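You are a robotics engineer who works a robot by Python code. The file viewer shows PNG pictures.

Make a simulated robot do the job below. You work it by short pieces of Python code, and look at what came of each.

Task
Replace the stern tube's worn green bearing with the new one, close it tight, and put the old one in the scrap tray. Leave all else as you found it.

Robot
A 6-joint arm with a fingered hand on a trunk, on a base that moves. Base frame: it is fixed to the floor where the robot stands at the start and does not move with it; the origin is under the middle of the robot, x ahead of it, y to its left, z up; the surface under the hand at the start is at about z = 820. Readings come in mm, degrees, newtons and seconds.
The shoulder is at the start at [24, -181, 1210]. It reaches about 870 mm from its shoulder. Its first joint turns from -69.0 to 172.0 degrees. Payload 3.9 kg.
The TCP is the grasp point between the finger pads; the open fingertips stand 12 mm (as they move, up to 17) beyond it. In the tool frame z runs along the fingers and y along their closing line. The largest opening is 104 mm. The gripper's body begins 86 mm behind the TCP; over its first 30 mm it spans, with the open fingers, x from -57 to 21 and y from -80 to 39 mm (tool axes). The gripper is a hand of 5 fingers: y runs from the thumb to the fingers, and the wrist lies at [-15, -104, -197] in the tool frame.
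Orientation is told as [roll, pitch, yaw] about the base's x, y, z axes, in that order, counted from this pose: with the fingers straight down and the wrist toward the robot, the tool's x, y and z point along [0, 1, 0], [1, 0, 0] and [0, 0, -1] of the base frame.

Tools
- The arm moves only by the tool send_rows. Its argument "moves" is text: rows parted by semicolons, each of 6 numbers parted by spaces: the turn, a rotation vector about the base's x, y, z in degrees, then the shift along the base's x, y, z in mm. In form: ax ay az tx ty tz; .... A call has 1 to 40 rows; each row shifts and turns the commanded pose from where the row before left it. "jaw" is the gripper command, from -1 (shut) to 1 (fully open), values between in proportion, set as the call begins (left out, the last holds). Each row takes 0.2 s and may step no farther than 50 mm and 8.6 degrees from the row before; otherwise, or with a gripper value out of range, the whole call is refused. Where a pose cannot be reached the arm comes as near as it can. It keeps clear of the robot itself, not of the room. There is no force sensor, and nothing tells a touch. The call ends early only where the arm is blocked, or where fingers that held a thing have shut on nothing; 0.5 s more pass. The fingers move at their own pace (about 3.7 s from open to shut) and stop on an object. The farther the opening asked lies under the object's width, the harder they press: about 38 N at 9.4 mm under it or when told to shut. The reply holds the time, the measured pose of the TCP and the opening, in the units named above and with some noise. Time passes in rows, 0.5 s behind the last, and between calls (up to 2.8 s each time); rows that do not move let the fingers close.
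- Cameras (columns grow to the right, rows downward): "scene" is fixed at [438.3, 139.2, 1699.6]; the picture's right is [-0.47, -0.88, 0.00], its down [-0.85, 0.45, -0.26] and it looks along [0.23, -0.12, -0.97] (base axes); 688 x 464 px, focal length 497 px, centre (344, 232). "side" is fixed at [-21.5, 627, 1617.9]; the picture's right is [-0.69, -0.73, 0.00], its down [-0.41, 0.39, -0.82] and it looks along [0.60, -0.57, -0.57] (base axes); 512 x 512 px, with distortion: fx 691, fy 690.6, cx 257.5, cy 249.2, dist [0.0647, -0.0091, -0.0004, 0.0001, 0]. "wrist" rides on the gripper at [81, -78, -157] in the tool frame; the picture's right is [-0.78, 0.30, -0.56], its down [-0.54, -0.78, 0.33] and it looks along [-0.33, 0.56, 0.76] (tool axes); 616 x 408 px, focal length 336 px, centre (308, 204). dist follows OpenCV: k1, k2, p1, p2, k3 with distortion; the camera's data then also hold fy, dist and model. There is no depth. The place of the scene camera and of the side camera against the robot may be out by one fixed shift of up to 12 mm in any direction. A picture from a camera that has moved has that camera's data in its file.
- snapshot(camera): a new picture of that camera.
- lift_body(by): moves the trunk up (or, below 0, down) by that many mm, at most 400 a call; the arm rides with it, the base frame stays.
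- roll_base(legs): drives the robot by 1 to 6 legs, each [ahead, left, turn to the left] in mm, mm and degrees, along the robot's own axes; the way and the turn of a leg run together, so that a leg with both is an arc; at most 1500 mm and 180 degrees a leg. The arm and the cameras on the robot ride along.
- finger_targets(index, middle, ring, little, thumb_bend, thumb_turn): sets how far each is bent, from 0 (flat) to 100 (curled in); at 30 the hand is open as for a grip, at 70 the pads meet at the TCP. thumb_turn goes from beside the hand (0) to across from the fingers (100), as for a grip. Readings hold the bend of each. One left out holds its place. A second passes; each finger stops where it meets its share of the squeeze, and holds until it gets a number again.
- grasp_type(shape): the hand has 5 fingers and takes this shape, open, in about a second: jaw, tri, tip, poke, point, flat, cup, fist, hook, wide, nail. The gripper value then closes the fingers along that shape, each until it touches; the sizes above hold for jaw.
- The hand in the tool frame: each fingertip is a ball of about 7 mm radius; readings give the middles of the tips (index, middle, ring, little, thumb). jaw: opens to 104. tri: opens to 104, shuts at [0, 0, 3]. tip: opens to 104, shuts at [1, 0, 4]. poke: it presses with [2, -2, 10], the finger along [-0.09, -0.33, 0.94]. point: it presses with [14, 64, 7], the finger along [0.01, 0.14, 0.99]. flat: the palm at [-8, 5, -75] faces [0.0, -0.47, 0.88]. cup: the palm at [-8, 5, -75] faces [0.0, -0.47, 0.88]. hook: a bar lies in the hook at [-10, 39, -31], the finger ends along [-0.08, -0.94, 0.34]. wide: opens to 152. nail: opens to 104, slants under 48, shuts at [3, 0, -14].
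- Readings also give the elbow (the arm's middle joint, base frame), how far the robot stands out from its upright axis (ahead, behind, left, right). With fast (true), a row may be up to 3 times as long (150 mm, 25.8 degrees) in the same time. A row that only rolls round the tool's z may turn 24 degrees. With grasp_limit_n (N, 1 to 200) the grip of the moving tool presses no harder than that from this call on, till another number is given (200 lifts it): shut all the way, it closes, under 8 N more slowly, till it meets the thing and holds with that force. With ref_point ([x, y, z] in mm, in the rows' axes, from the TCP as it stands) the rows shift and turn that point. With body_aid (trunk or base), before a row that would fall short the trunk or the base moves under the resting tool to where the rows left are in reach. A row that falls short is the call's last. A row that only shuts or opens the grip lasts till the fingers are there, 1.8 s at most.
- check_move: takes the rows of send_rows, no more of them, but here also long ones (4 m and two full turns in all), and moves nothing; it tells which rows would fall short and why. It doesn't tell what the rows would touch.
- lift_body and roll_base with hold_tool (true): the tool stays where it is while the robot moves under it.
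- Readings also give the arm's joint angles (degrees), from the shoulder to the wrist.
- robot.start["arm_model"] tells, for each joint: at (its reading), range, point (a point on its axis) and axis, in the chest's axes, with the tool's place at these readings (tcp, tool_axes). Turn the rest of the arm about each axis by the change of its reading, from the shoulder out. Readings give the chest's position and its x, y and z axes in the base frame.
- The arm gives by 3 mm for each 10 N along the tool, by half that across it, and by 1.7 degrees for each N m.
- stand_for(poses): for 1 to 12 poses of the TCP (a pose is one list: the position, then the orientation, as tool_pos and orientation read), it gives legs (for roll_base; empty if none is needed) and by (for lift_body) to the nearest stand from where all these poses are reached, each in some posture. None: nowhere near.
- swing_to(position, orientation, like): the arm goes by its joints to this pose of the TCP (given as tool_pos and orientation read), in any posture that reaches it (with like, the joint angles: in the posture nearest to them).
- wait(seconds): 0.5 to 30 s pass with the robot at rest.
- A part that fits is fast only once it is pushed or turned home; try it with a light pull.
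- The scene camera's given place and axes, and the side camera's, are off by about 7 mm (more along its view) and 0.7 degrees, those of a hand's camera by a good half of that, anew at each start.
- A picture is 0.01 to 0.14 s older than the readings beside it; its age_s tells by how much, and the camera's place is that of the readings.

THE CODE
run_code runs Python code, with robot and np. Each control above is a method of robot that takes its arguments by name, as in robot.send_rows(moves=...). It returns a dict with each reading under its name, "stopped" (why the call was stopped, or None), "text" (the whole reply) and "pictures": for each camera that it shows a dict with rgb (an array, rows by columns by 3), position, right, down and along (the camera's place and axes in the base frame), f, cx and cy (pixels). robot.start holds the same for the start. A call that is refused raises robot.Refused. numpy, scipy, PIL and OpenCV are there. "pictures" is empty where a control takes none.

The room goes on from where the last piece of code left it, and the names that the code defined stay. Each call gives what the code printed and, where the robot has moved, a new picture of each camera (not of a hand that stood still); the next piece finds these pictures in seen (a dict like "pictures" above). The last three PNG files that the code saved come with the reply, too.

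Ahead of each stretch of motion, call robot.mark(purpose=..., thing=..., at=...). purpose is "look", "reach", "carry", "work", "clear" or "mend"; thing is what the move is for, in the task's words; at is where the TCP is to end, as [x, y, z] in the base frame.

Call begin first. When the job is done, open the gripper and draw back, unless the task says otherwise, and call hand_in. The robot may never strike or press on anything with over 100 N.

Request:
begin()

```text
The code runs in /workdir/runs/start0.
t: 0.0
tool_pos: [595.0, -129.1, 992.3]
orientation: [0.1, 0.1, -0.1]
grip_width: 103.9
shape: jaw
bend: [30.0, 30.0, 30.0, 30.0, 30.0, 97.0]
fingertips: [[6.5, 57.9, 2.9], [-11.3, 59.3, 4.0], [-27.8, 59.4, 0.3], [-42.7, 56.8, -19.1], [0.3, -59.3, 2.7]]
joint angles: [45.3, -17.0, 0.0, 93.8, -17.1, -98.7, -1.1]
elbow: [260.7, -87.9, 993.6]
trunk travel left (down, up): [-315.0, 142.0]
robot x, y, heading: [1.7, 0.4, -0.2]
stands out: [672.0, 284.0, 284.0, 284.0]
chest position: [-12.2, -1.6, 1210.9]
chest axes: [[0.9984, 0.0001, -0.0563], [0.0, 1.0, 0.0013], [0.0563, -0.0013, 0.9984]]
at 0 s; pictures: scene, wrist, side
```

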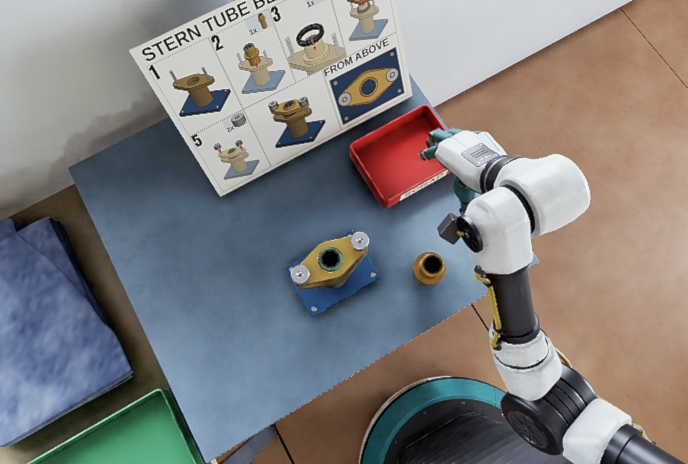

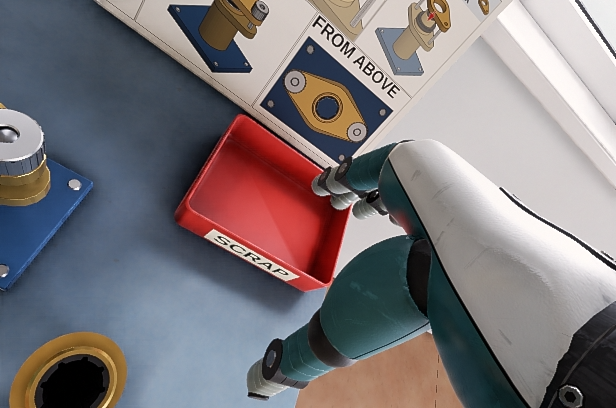

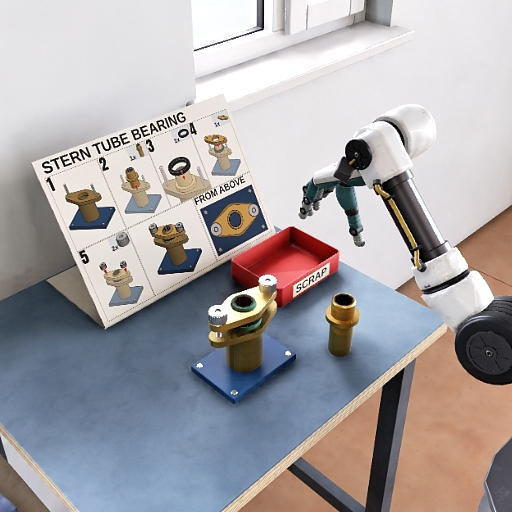

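```python
from PIL import Image
import cv2, json
S=robot.start
print(S.keys())
print(S['arm_model'])
for k,p in S['pictures'].items():
    print(k,{a:b for a,b in p.items() if a!='rgb'})
def crop(p,box,s,name):
    im=Image.fromarray(p['rgb'] if isinstance(p,dict) else p).crop(box)
    im=im.resize((int(im.width*s),int(im.height*s)),Image.LANCZOS); im.save(name)
P=S['pictures']
crop(P['side'],(20,85,290,335),4.5,'a.png')
crop(P['side'],(180,260,380,410),6,'b.png')
crop(P['scene'],(120,0,420,200),4.5,'c.png')
```

```text
dict_keys(['stopped', 'text', 't', 'tool_pos', 'orientation', 'grip_width', 'shape', 'bend', 'fingertips', 'joint angles', 'elbow', 'trunk travel left (down, up)', 'robot x, y, heading', 'stands out', 'chest position', 'chest axes', 'pictures', 'arm_model'])
{'at': [45.26, -16.99, 0.0, 93.8, -17.13, -98.75, -1.13], 'range': [[-66.0, 170.0], [-23.0, 147.0], [0.0, 0.0], [2.0, 144.0], [-164.0, 164.0], [-115.0, 115.0], [-172.0, 172.0]], 'point': [[37.7, -110.0, 1.1], [37.7, -179.7, 1.2], [105.3, -150.8, -65.5], [283.9, -83.3, -200.0], [369.2, -76.4, -145.4], [503.5, -141.9, 9.4], [539.0, -141.9, -32.6]], 'axis': [[-0.0001, -1.0, 0.0013], [-0.7026, -0.0009, -0.7116], [0.0, 0.0, 0.0], [0.2079, -0.9566, -0.2041], [0.6559, -0.0184, 0.7546], [-0.0151, -0.9998, -0.0113], [0.6462, -0.0011, -0.7632]], 'slides': [False, False, False, False, False, False, False], 'tcp': [618.9, -127.2, -181.6], 'tool_axes': [[0.0, 1.0, -0.0014], [0.9984, 0.0001, 0.0568], [0.0568, -0.0014, -0.9984]]}
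scene {'position': array([ 438.3,  139.2, 1699.6]), 'right': array([-0.4698, -0.8828,  0.    ]), 'down': array([-0.8521,  0.4535, -0.2612]), 'along': array([ 0.2306, -0.1227, -0.9653]), 'f': 496.8, 'cx': 344.0, 'cy': 232.0, 'age_s': 0.03}
wrist {'position': array([ 517.8,  -48.2, 1148.9]), 'right': array([ 0.2963, -0.7779,  0.5542]), 'down': array([-0.777 , -0.5338, -0.3338]), 'along': array([ 0.5554, -0.3317, -0.7626]), 'f': 335.6, 'cx': 308.0, 'cy': 204.0, 'age_s': 0.045}
side {'position': array([ -21.5,  627. , 1617.9]), 'right': array([-0.6886, -0.7251,  0.    ]), 'down': array([-0.4122,  0.3914, -0.8227]), 'along': array([ 0.5966, -0.5665, -0.5684]), 'f': 691.0, 'cx': 257.5, 'cy': 249.2, 'fy': 690.6, 'dist': array([ 0.0647, -0.0091, -0.0004,  0.0001,  0.    ]), 'model': 'radial', 'age_s': 0.04}
at 0 s; pictures: a.png, b.png, c.png
```

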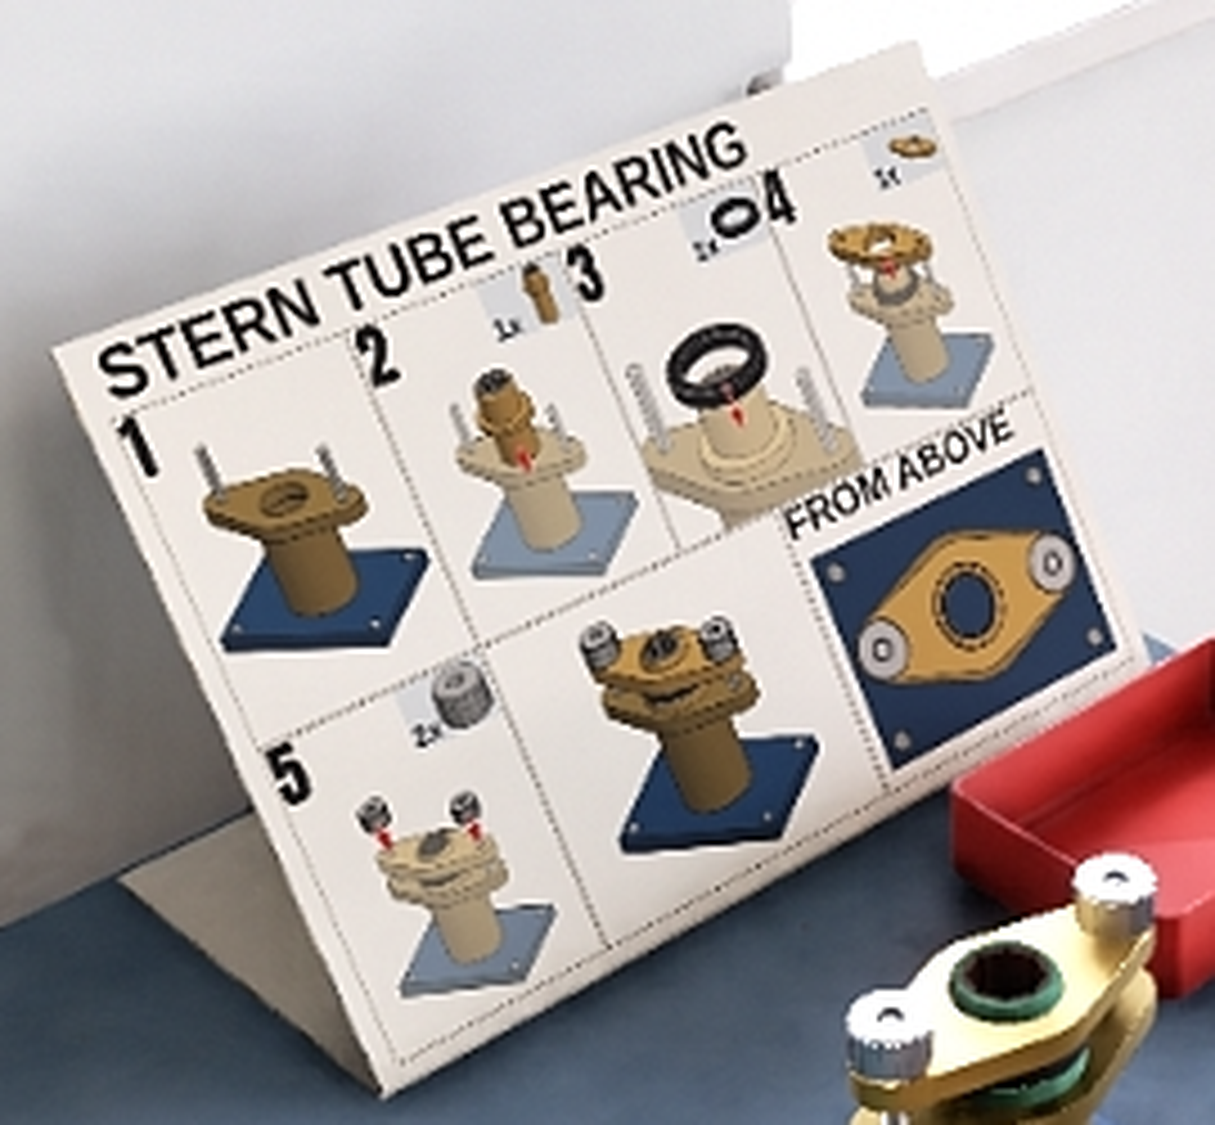

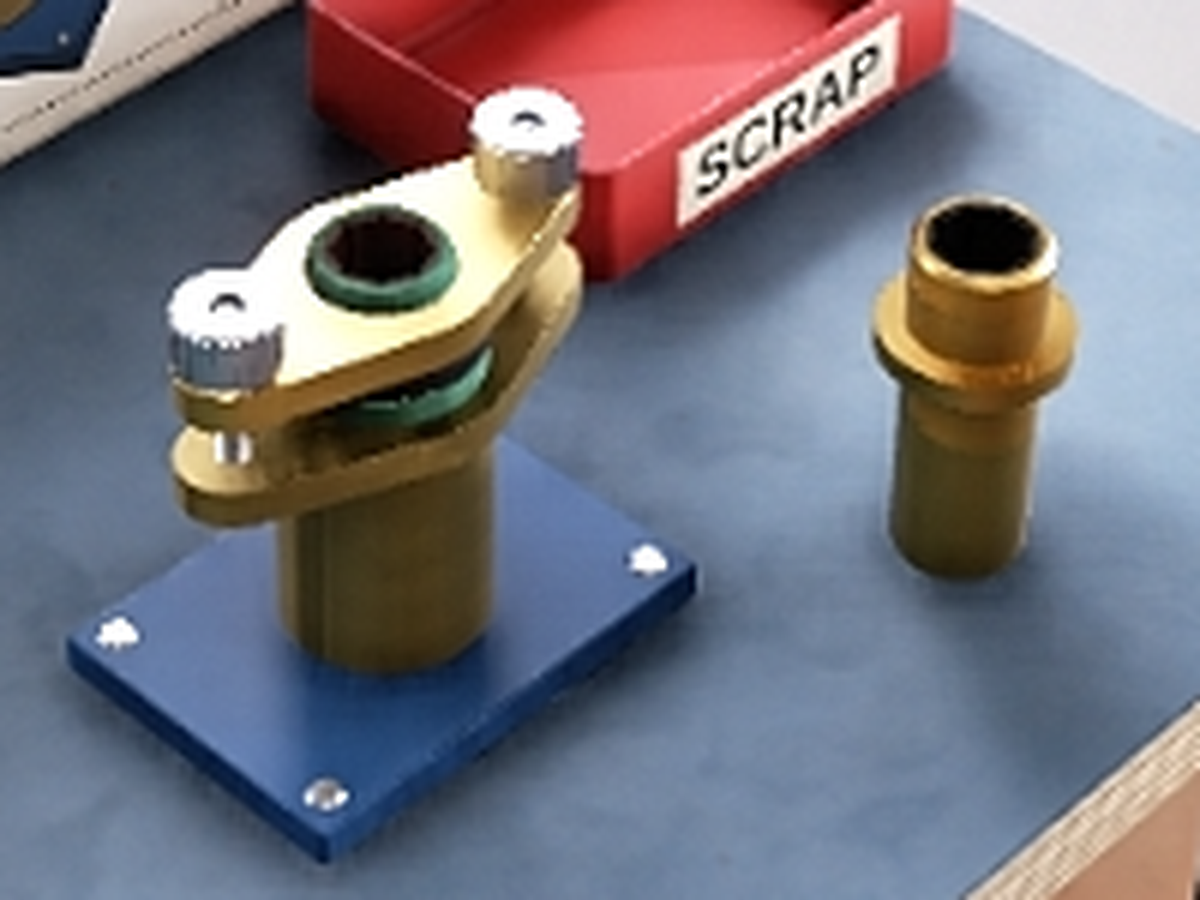

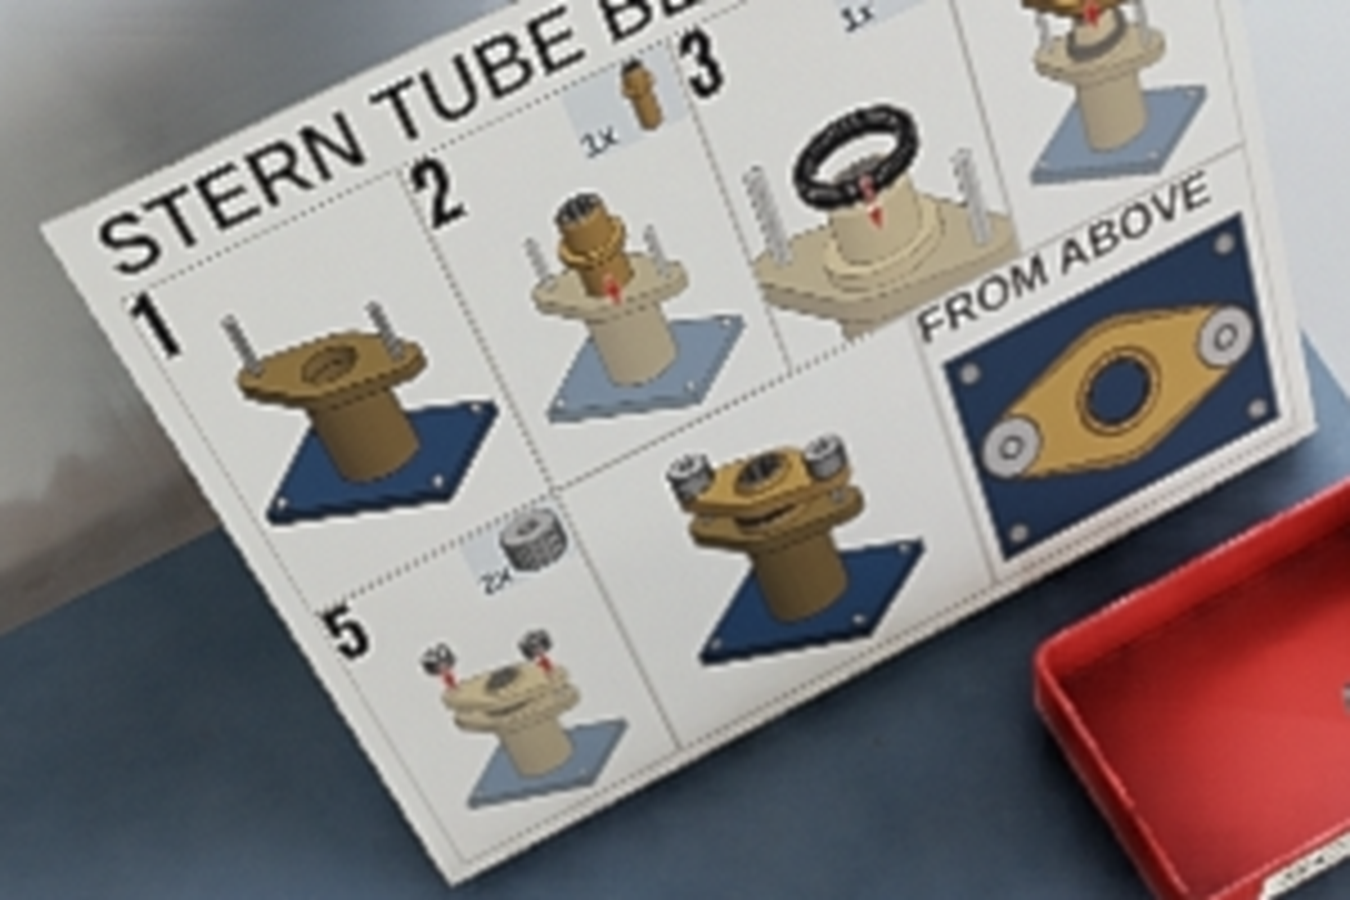

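```python
def snap(cam,n=1):
    ims=[]
    for i in range(n):
        r=robot.snapshot(camera=cam)
        p=r['pictures'][cam]; ims.append(p['rgb'].astype(float))
    p=dict(p); p['rgb']=np.clip(np.mean(ims,0)+.5,0,255).astype(np.uint8); p['r']={k:v for k,v in r.items() if k!='pictures'}
    return p
A={c:snap(c,6) for c in ['scene','side','wrist']}
print(A['scene']['r']['text'])
from PIL import ImageDraw
def crop(p,box,s,name,grid=10,pts=None):
    im=Image.fromarray(p['rgb'] if isinstance(p,dict) else p).crop(box)
    im=im.resize((int(im.width*s),int(im.height*s)),Image.BICUBIC)
    d=ImageDraw.Draw(im)
    if grid:
        for x in range((box[0]//grid+1)*grid,box[2],grid):
            X=(x-box[0]+.5)*s; d.line([X,0,X,8],fill='yellow'); d.text((X+2,8),str(x),fill='yellow')
        for y in range((box[1]//grid+1)*grid,box[3],grid):
            Y=(y-box[1]+.5)*s; d.line([0,Y,8,Y],fill='yellow'); d.text((10,Y-4),str(y),fill='yellow')
    if pts is not None:
        for u,v in pts:
            X=(u-box[0]+.5)*s;Y=(v-box[1]+.5)*s
            d.ellipse([X-1,Y-1,X+1,Y+1],fill='magenta')
    im.save(name); return im
crop(A['scene'],(280,220,390,325),10,'a.png')
crop(A['scene'],(340,90,470,300),6,'b.png')
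crop(A['wrist'],(0,0,616,408),2.3,'c.png',grid=50)
```

```text
taken
at 0 s; pictures: a.png, b.png, c.png
```

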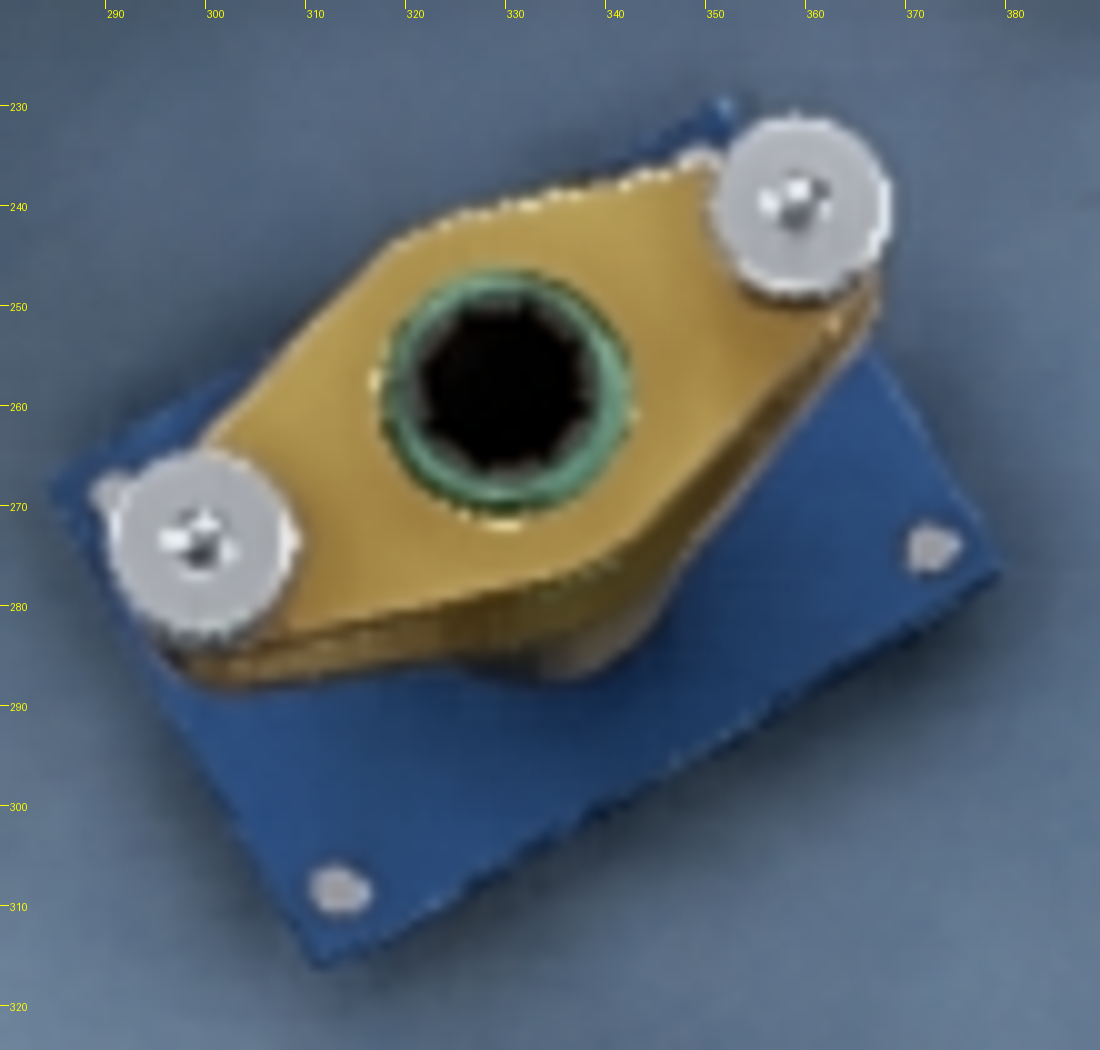

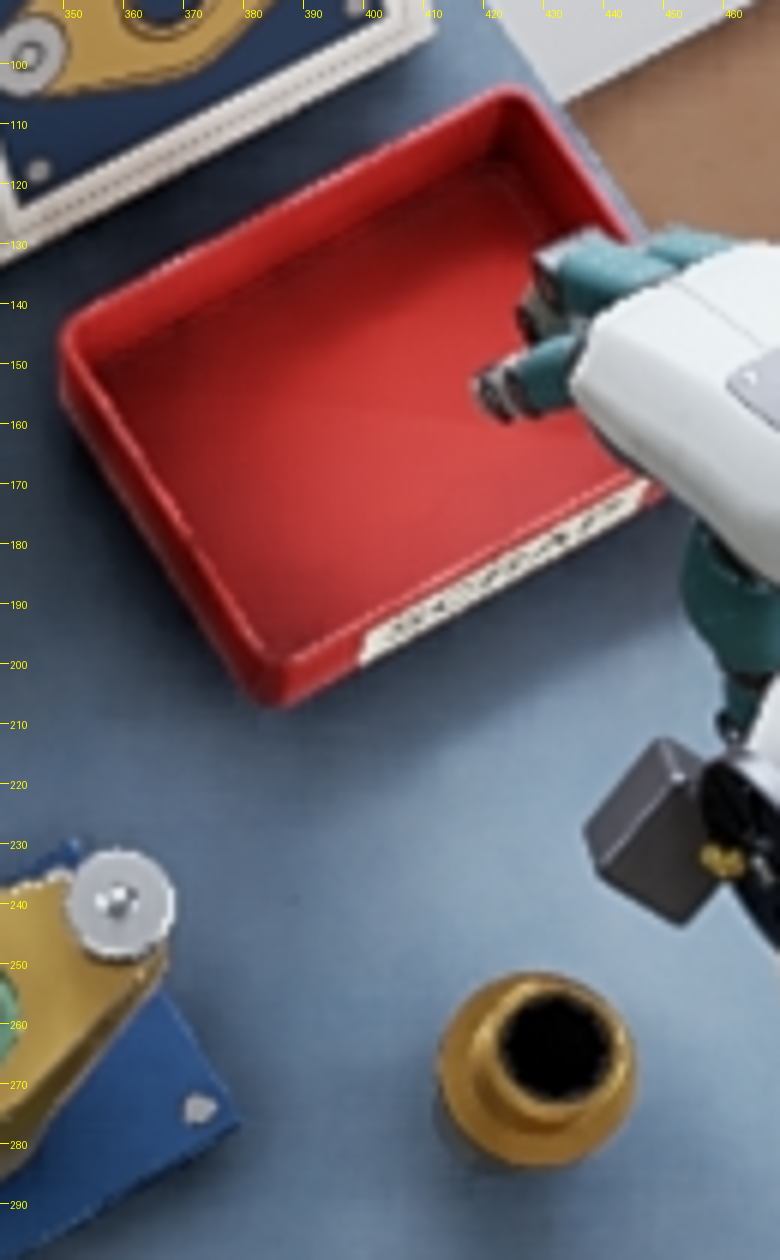

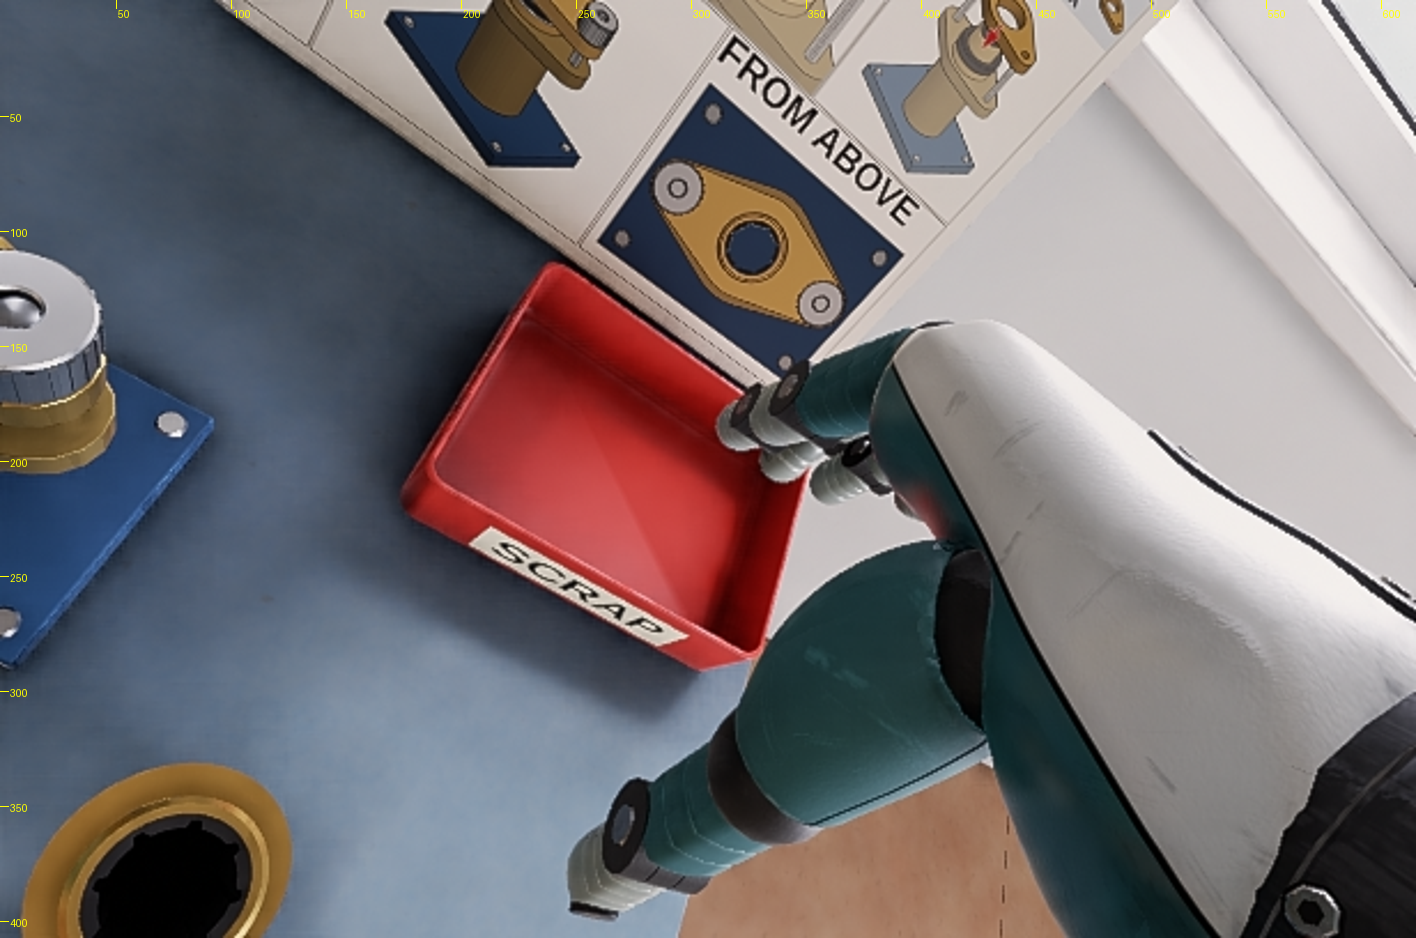

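```python
crop(A['side'],(185,265,305,410),8,'a.png')
crop(A['side'],(220,170,380,365),7,'b.png')
crop(A['wrist'],(0,90,140,408),4,'c.png',grid=20)
```

```text
at 0 s; pictures: a.png, b.png, c.png
```

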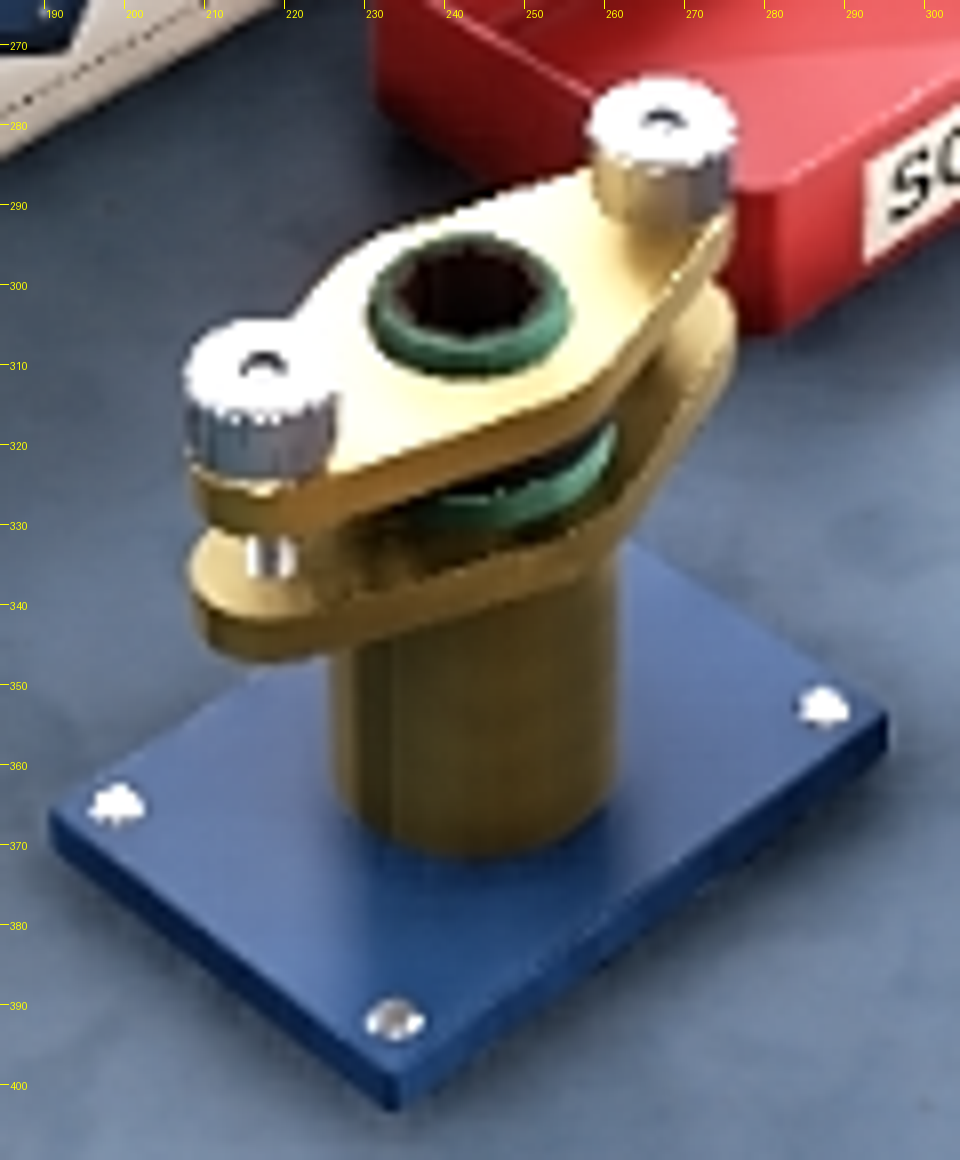

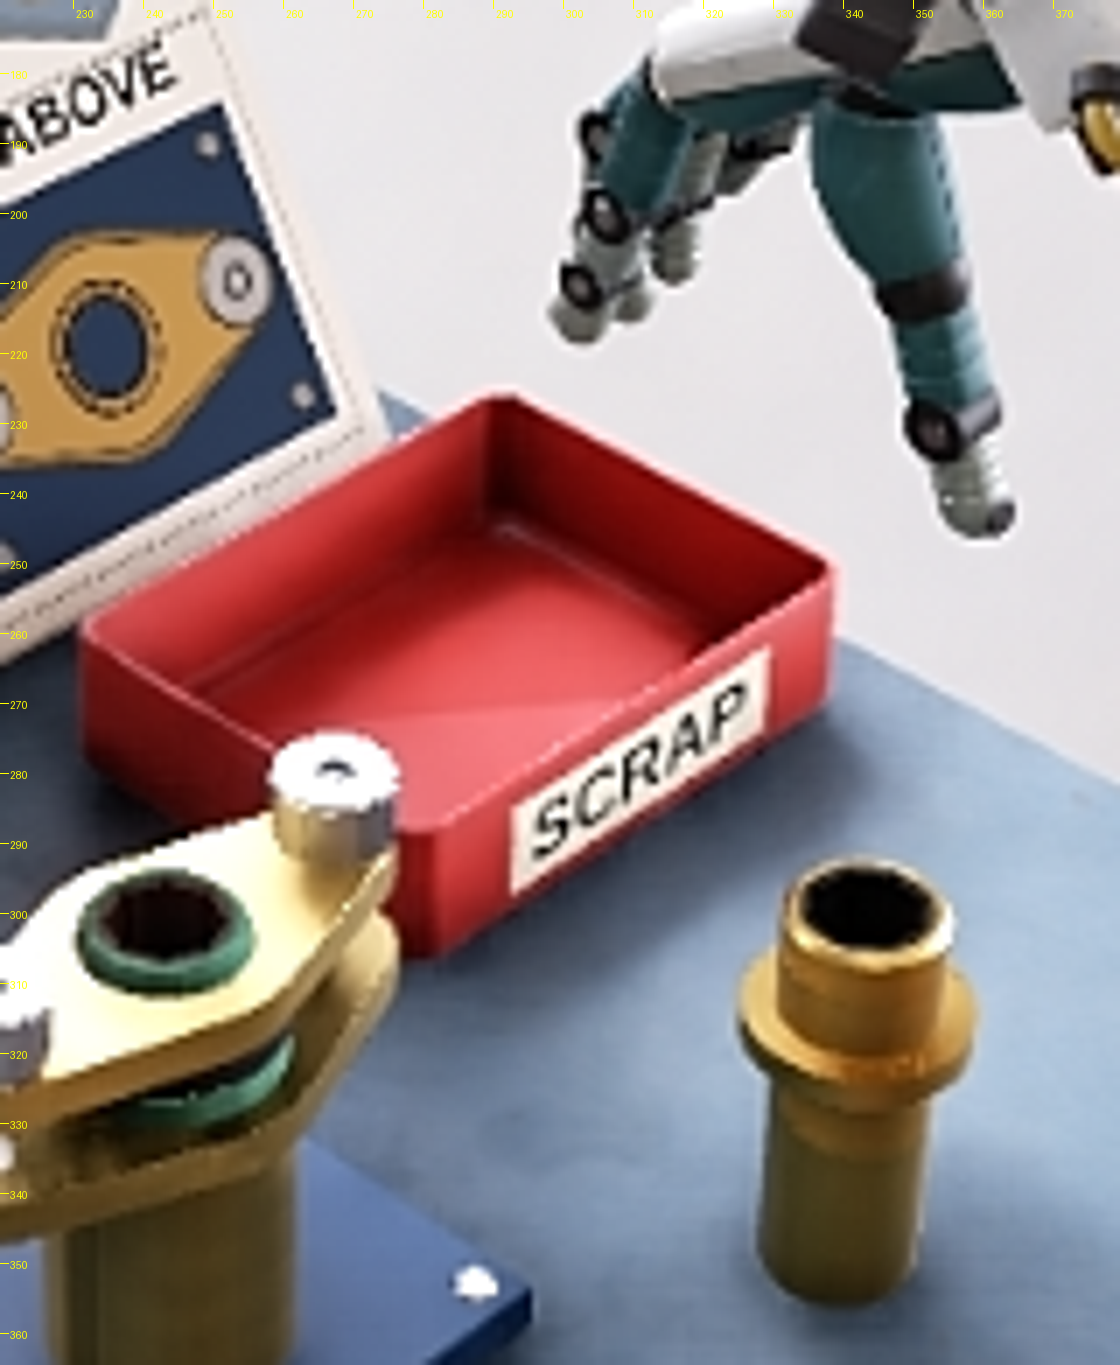

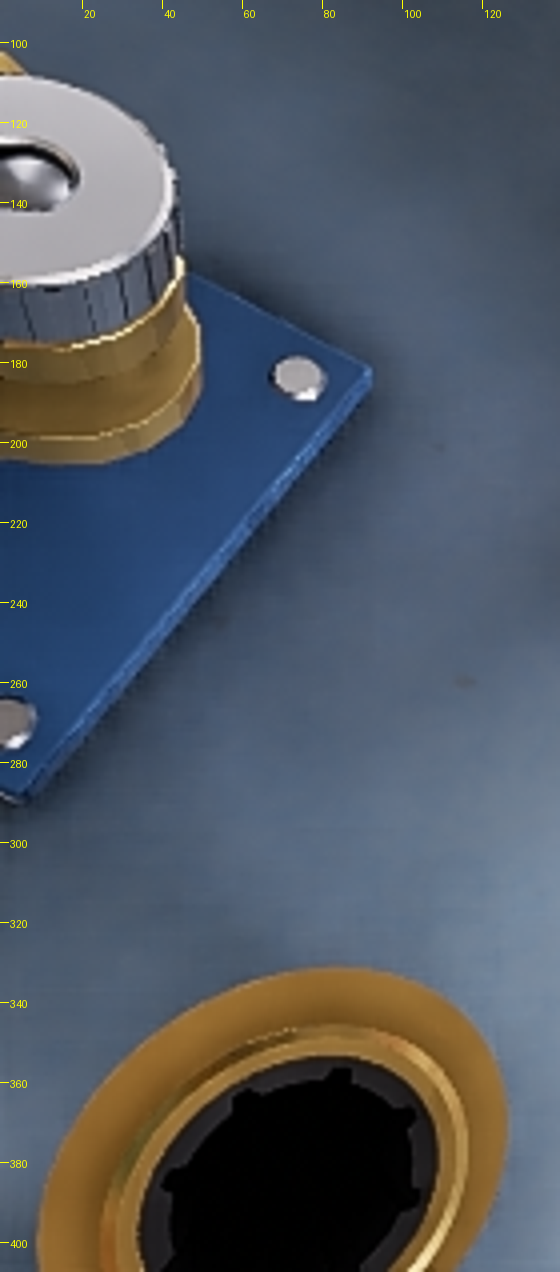

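```python
from scipy.spatial.transform import Rotation as Rot
from scipy.optimize import least_squares
np.set_printoptions(precision=2,suppress=True,linewidth=160)
R0=np.array([[0,1,0],[1,0,0],[0,0,-1.]]).T
def Rtool(o): return Rot.from_euler('xyz',o,degrees=True).as_matrix()@R0
COR={'scene':np.zeros(6),'side':np.zeros(6),'wrist':np.zeros(6)}
def cam(p,c):
    R=np.array([p['right'],p['down'],p['along']],float).T
    U,_,V=np.linalg.svd(R); R=U@V
    return np.array(p['position'])+R@c[:3], R@Rot.from_rotvec(np.radians(c[3:6])).as_matrix()
def name_of(p): return {688:'scene',512:'side',616:'wrist'}[p['rgb'].shape[1]]
def proj(p,X,c=None):
    if c is None: c=COR[name_of(p)]
    t,R=cam(p,c); q=(np.atleast_2d(X)-t)@R
    x=q[:,0]/q[:,2]; y=q[:,1]/q[:,2]
    if 'dist' in p:
        k1,k2,p1,p2,k3=p['dist']; r2=x*x+y*y; g=1+k1*r2+k2*r2**2+k3*r2**3
        x,y=x*g+2*p1*x*y+p2*(r2+2*x*x), y*g+p1*(r2+2*y*y)+2*p2*x*y
    o=np.stack([p['cx']-.5+p['f']*x,p['cy']-.5+p.get('fy',p['f'])*y],1)
    return o if np.ndim(X)>1 else o[0]
def ray(p,uv,c=None):
    if c is None: c=COR[name_of(p)]
    t,R=cam(p,c)
    K=np.array([[p['f'],0,p['cx']-.5],[0,p.get('fy',p['f']),p['cy']-.5],[0,0,1]])
    xy=cv2.undistortPoints(np.array([[uv]],float),K,np.array(p.get('dist',np.zeros(5)),float))[0,0]
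    d=R@np.array([xy[0],xy[1],1]); return t,d/np.linalg.norm(d)
def onz(p,uv,z):
    t,d=ray(p,uv); return t+d*(z-t[2])/d[2]
def tri(obs):
    M=np.zeros((3,3));b=np.zeros(3)
    for p,uv in obs:
        t,d=ray(p,uv); Q=np.eye(3)-np.outer(d,d); M+=Q; b+=Q@t
    return np.linalg.solve(M,b)
sc,sd,w0=A['scene'],A['side'],A['wrist']
OBS={
'nutR':[(sc,(359.6,240.0)),(sd,(267.3,279.8)),(w0,(3.3,133.3))],
'nutL':[(sc,(299.8,273.7)),(sd,(217.1,310.4))],
'old':[(sc,(329.9,258.2)),(sd,(243.0,301.5))],
'sNR':[(sc,(372.7,274.3)),(sd,(287.5,352.5)),(w0,(0.8,269.5))],
'sNL':[(sc,(313.5,308.4)),(sd,(233.9,391.5))],
'cNR':[(sc,(379.8,276.5)),(sd,(295.5,353.5)),(w0,(3.3,287.8))],
'cNL':[(sc,(311.3,316.0)),(sd,(233.9,398.9))],
'cFL':[(sc,(284.2,268.5)),(sd,(190.6,366.4))],
'cFR':[(sc,(352.2,229.2)),(w0,(91.5,182))],
'new':[(sc,(432.0,264.0)),(sd,(343.5,299.5)),(w0,(72,387.5))],
'lab_bl':[(sc,(399.5,200.2)),(sd,(292.5,297.5)),(w0,(203.4,236.5))],
'lab_tr':[(sc,(447,169)),(sd,(329.3,261.5)),(w0,(299,275.6))],
'cardTR':[(sc,(395.2,46.6)),(sd,(251.2,184.1)),(w0,(392.5,110.4))],
'cardTL':[(sc,(329.5,80.6)),(sd,(199.8,209.3)),(w0,(308.2,36))],
'cardBL':[(sc,(342.6,124.2)),(sd,(217.7,255.8)),(w0,(259.2,104.3))],
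}
T0=np.array(S['tool_pos']);RT0=Rtool(S['orientation'])
KNOWN=[(T0+RT0@np.array(S['fingertips'][0]),sd,(302.1,214.5),1.5),(T0+RT0@np.array(S['fingertips'][4]),sd,(359.1,241.6),1.5),(T0+RT0@np.array(S['fingertips'][0]),sc,(422.8,154.5),2)]
for k,o in OBS.items(): print(k,tri(o))
def BA(verbose=True):
    ks=list(OBS); x0=np.concatenate([COR['scene'],COR['side'],COR['wrist']]+[tri(OBS[k]) for k in ks])
    def f(x):
        C={'scene':x[:6],'side':x[6:12],'wrist':x[12:18]}
        r=[x[:3]/8,x[3:6]/.5,x[6:9]/8,x[9:12]/.5,x[12:15]/2.5,x[15:18]/.3]
        for i,k in enumerate(ks):
            X=x[18+3*i:21+3*i]
            for p,uv in OBS[k]: r.append((proj(p,X,C[name_of(p)])-uv)/(1. if name_of(p)=='wrist' else .5))
        for X,p,uv,s in KNOWN: r.append((proj(p,X,C[name_of(p)])-uv)/s)
        return np.concatenate(r)
    s=least_squares(f,x0,loss='soft_l1'); x=s.x
    COR['scene'],COR['side'],COR['wrist']=x[:6],x[6:12],x[12:18]
    sig=np.sqrt(np.diag(np.linalg.inv(s.jac.T@s.jac)))
    PT={k:x[18+3*i:21+3*i] for i,k in enumerate(ks)}
    if verbose:
        print(COR,s.cost)
        for i,k in enumerate(ks): print(k,PT[k],sig[18+3*i:21+3*i],[np.round(proj(p,PT[k])-uv,1).tolist() for p,uv in OBS[k]])
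    return PT
PT=BA()
tips=np.array([T0+RT0@np.array(t) for t in S['fingertips']])
crop(w0,(220,130,440,408),4,'a.png',pts=proj(w0,tips))
```

```text
nutR [588.3   27.68 966.63]
nutL [584.74 133.46 970.02]
old [586.73  81.52 956.58]
sNR [549.92  17.78 834.61]
sNL [546.28 138.78 835.64]
cNR [540.44   8.85 833.42]
cNL [536.5  147.92 833.85]
cFL [633.09 152.83 836.51]
cFR [643.13  11.99 820.89]
new [506.47 -60.02 928.62]
lab_bl [646.89 -93.6  831.61]
lab_tr [ 648.84 -191.01  863.01]
cardTR [ 880.02 -208.23  925.31]
cardTL [876.29 -71.4  925.07]
cardBL [829.   -72.16 840.15]
{'scene': array([ 3.66,  0.4 , -4.74, -0.1 ,  0.14,  0.53]), 'side': array([ 3.06,  2.47,  4.3 , -0.06, -0.12, -0.05]), 'wrist': array([-0.01,  0.34, -0.3 , -0.11,  0.01, -0.06])} 4.194210736749324
nutR [586.35  26.3  964.5 ] [1.96 1.82 2.58] [[0.0, -0.2], [0.1, 0.1], [-0.1, -0.0]]
nutL [583.4  131.13 965.07] [2.27 2.19 3.04] [[-0.1, -0.0], [0.1, 0.0]]
old [585.24  78.85 951.5 ] [2.2  2.07 3.03] [[0.1, 0.0], [-0.1, -0.0]]
sNR [547.9   16.43 831.82] [2.05 2.02 3.45] [[-0.1, -0.5], [-0.0, 0.1], [-0.3, 0.3]]
sNL [544.02 137.08 831.94] [2.42 2.38 3.85] [[0.0, 0.0], [-0.0, -0.0]]
cNR [538.23   7.62 830.7 ] [2.02 2.02 3.45] [[-0.2, -0.2], [0.0, -0.0], [-0.0, 0.4]]
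cNL [534.14 146.31 830.34] [2.43 2.43 3.88] [[0.2, 0.1], [-0.2, -0.0]]
cFL [632.1  150.41 831.07] [2.73 2.44 3.94] [[-0.2, -0.1], [0.2, 0.0]]
cFR [636.02   9.37 834.35] [2.63 2.07 5.13] [[0.0, 0.4], [0.5, -0.4]]
new [503.92 -61.66 925.26] [1.77 1.97 2.89] [[0.1, 0.2], [0.0, -0.0], [0.0, -0.3]]
lab_bl [645.34 -96.05 827.72] [2.52 2.36 3.87] [[-0.0, -0.1], [0.1, 0.0], [-0.1, -0.1]]
lab_tr [ 647.83 -195.    857.8 ] [2.65 3.05 3.98] [[0.4, 0.1], [-0.2, 0.0], [-0.0, -0.3]]
cardTR [ 879.42 -211.97  921.95] [4.48 3.38 3.87] [[0.1, 0.1], [-0.2, 0.1], [0.3, -0.0]]
cardTL [875.22 -74.21 922.28] [4.07 2.48 3.52] [[-0.2, 0.0], [0.1, -0.2], [-0.1, 0.3]]
cardBL [828.07 -74.96 836.74] [3.86 2.53 4.15] [[-0.1, 0.0], [0.0, -0.0], [0.1, 0.1]]
at 0 s; pictures: a.png
```

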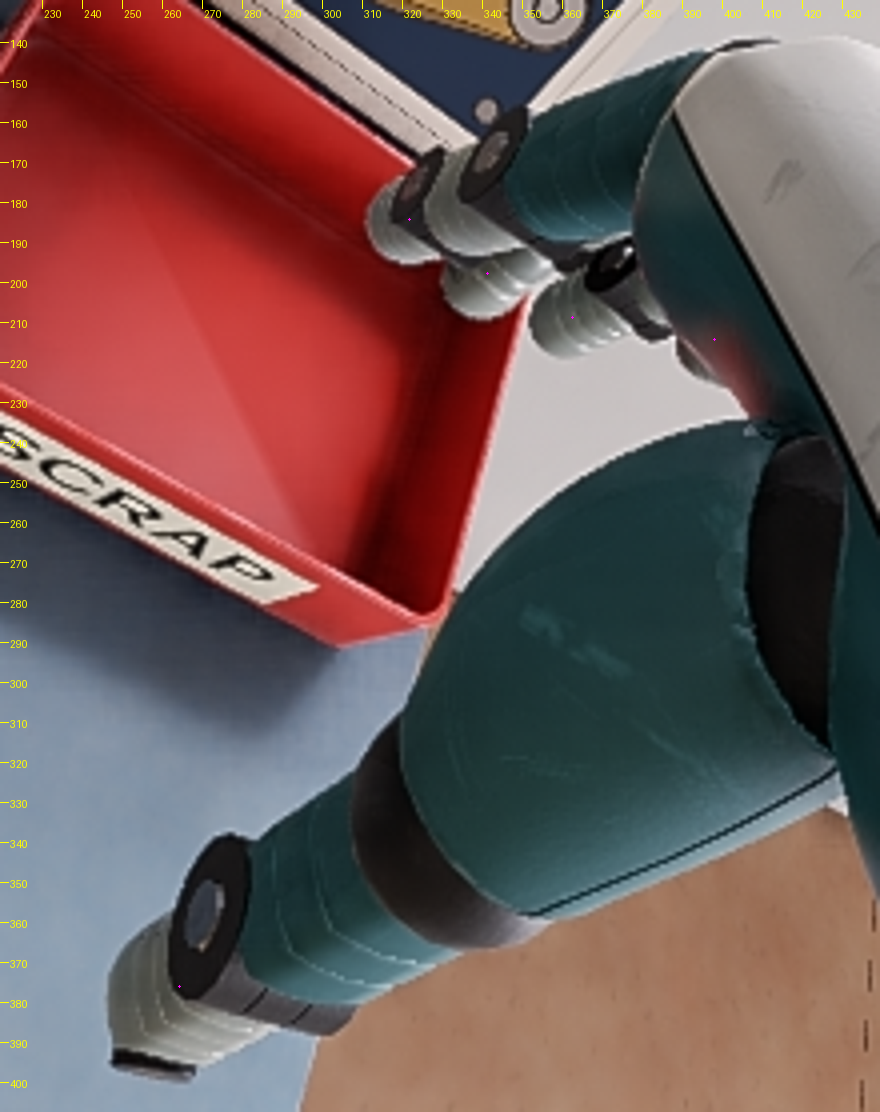

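```python
def circ(c,r,z,n=48):
    a=np.linspace(0,2*np.pi,n,endpoint=False); return np.stack([c[0]+r*np.cos(a),c[1]+r*np.sin(a),np.full(n,z)],1)
nR,nL,nb=PT['nutR'],PT['nutL'],PT['new']; C=(nR+nL)/2
M=np.vstack([circ(nR,14,964.7),circ(nR,14,947),circ(nL,14,964.7),circ(nL,14,947),circ(nL,14,937),circ(nL,15,920),circ(nL,15,910),circ(C,18,951.5),circ(C,26,926),circ(nb,18,925),circ(nb,26,899),circ(nb,26,893),circ(nb,18,820)])
crop(sd,(195,265,370,370),8,'a.png',pts=proj(sd,M))
def fmt(rows): return '; '.join(' '.join('%.3f'%v for v in r) for r in rows)
for n in (nR,nL):
  for sgn in (1,-1):
    d=np.array([n[0],n[1],960])-T0
    rows=[[0,0,0,*d]]+[[0,0,10*sgn,0,0,0]]*18
    r=robot.check_move(moves=fmt(rows)); print(sgn,r['text'])
```

```text
1 would fall short: row 1, 2, 3, 4, 5, 6, 7, 8, 9, 10, 14, 15, 16, 17, 18, 19 (row 1: the arm would meet the robot's body; short by 155.0 mm and 0.0 degrees; no clear posture reaches the last pose from here; it does with the base 318.0 mm ahead and 318.0 to the left; with body_aid the robot looks for a place from which the rows are in reach)
fingertips at the last pose, as now bent (base frame): [[529.0, 21.0, 959.0], [528.0, 38.0, 958.0], [528.0, 55.0, 962.0], [530.0, 70.0, 981.0], [646.0, 27.0, 960.0]]
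-1 would fall short: row 1, 2, 3, 4, 5, 6, 7, 8, 9, 10, 11, 12, 13, 14, 15, 16, 17, 18, 19 (row 1: the arm would meet the robot's body; short by 155.0 mm and 0.0 degrees; no clear posture reaches the last pose from here; it does with the base 318.0 mm ahead and 318.0 to the left; with body_aid the robot looks for a place from which the rows are in reach)
fingertips at the last pose, as now bent (base frame): [[529.0, 21.0, 959.0], [528.0, 38.0, 958.0], [528.0, 55.0, 962.0], [530.0, 70.0, 981.0], [646.0, 27.0, 960.0]]
1 would fall short: row 1, 2, 3, 4, 5, 6, 7, 8, 9, 10, 11, 12, 13, 14, 15, 16, 17, 18, 19 (row 1: the arm would meet the robot's body; short by 258.0 mm and 0.0 degrees; no clear posture reaches the last pose from here; it does with the base 424.0 mm ahead and 424.0 to the left; with body_aid the robot looks for a place from which the rows are in reach)
fingertips at the last pose, as now bent (base frame): [[526.0, 125.0, 959.0], [525.0, 142.0, 958.0], [525.0, 159.0, 962.0], [527.0, 174.0, 981.0], [643.0, 131.0, 960.0]]
-1 would fall short: row 1, 2, 3, 4, 5, 6, 7, 8, 9, 10, 11, 12, 13, 14, 15, 16, 17, 18, 19 (row 1: the arm would meet the robot's body; short by 258.0 mm and 0.0 degrees; no clear posture reaches the last pose from here; it does with the base 424.0 mm ahead and 424.0 to the left; with body_aid the robot looks for a place from which the rows are in reach)
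fingertips at the last pose, as now bent (base frame): [[526.0, 125.0, 959.0], [525.0, 142.0, 958.0], [525.0, 159.0, 962.0], [527.0, 174.0, 981.0], [643.0, 131.0, 960.0]]
at 0 s; pictures: scene, wrist, side, a.png
```

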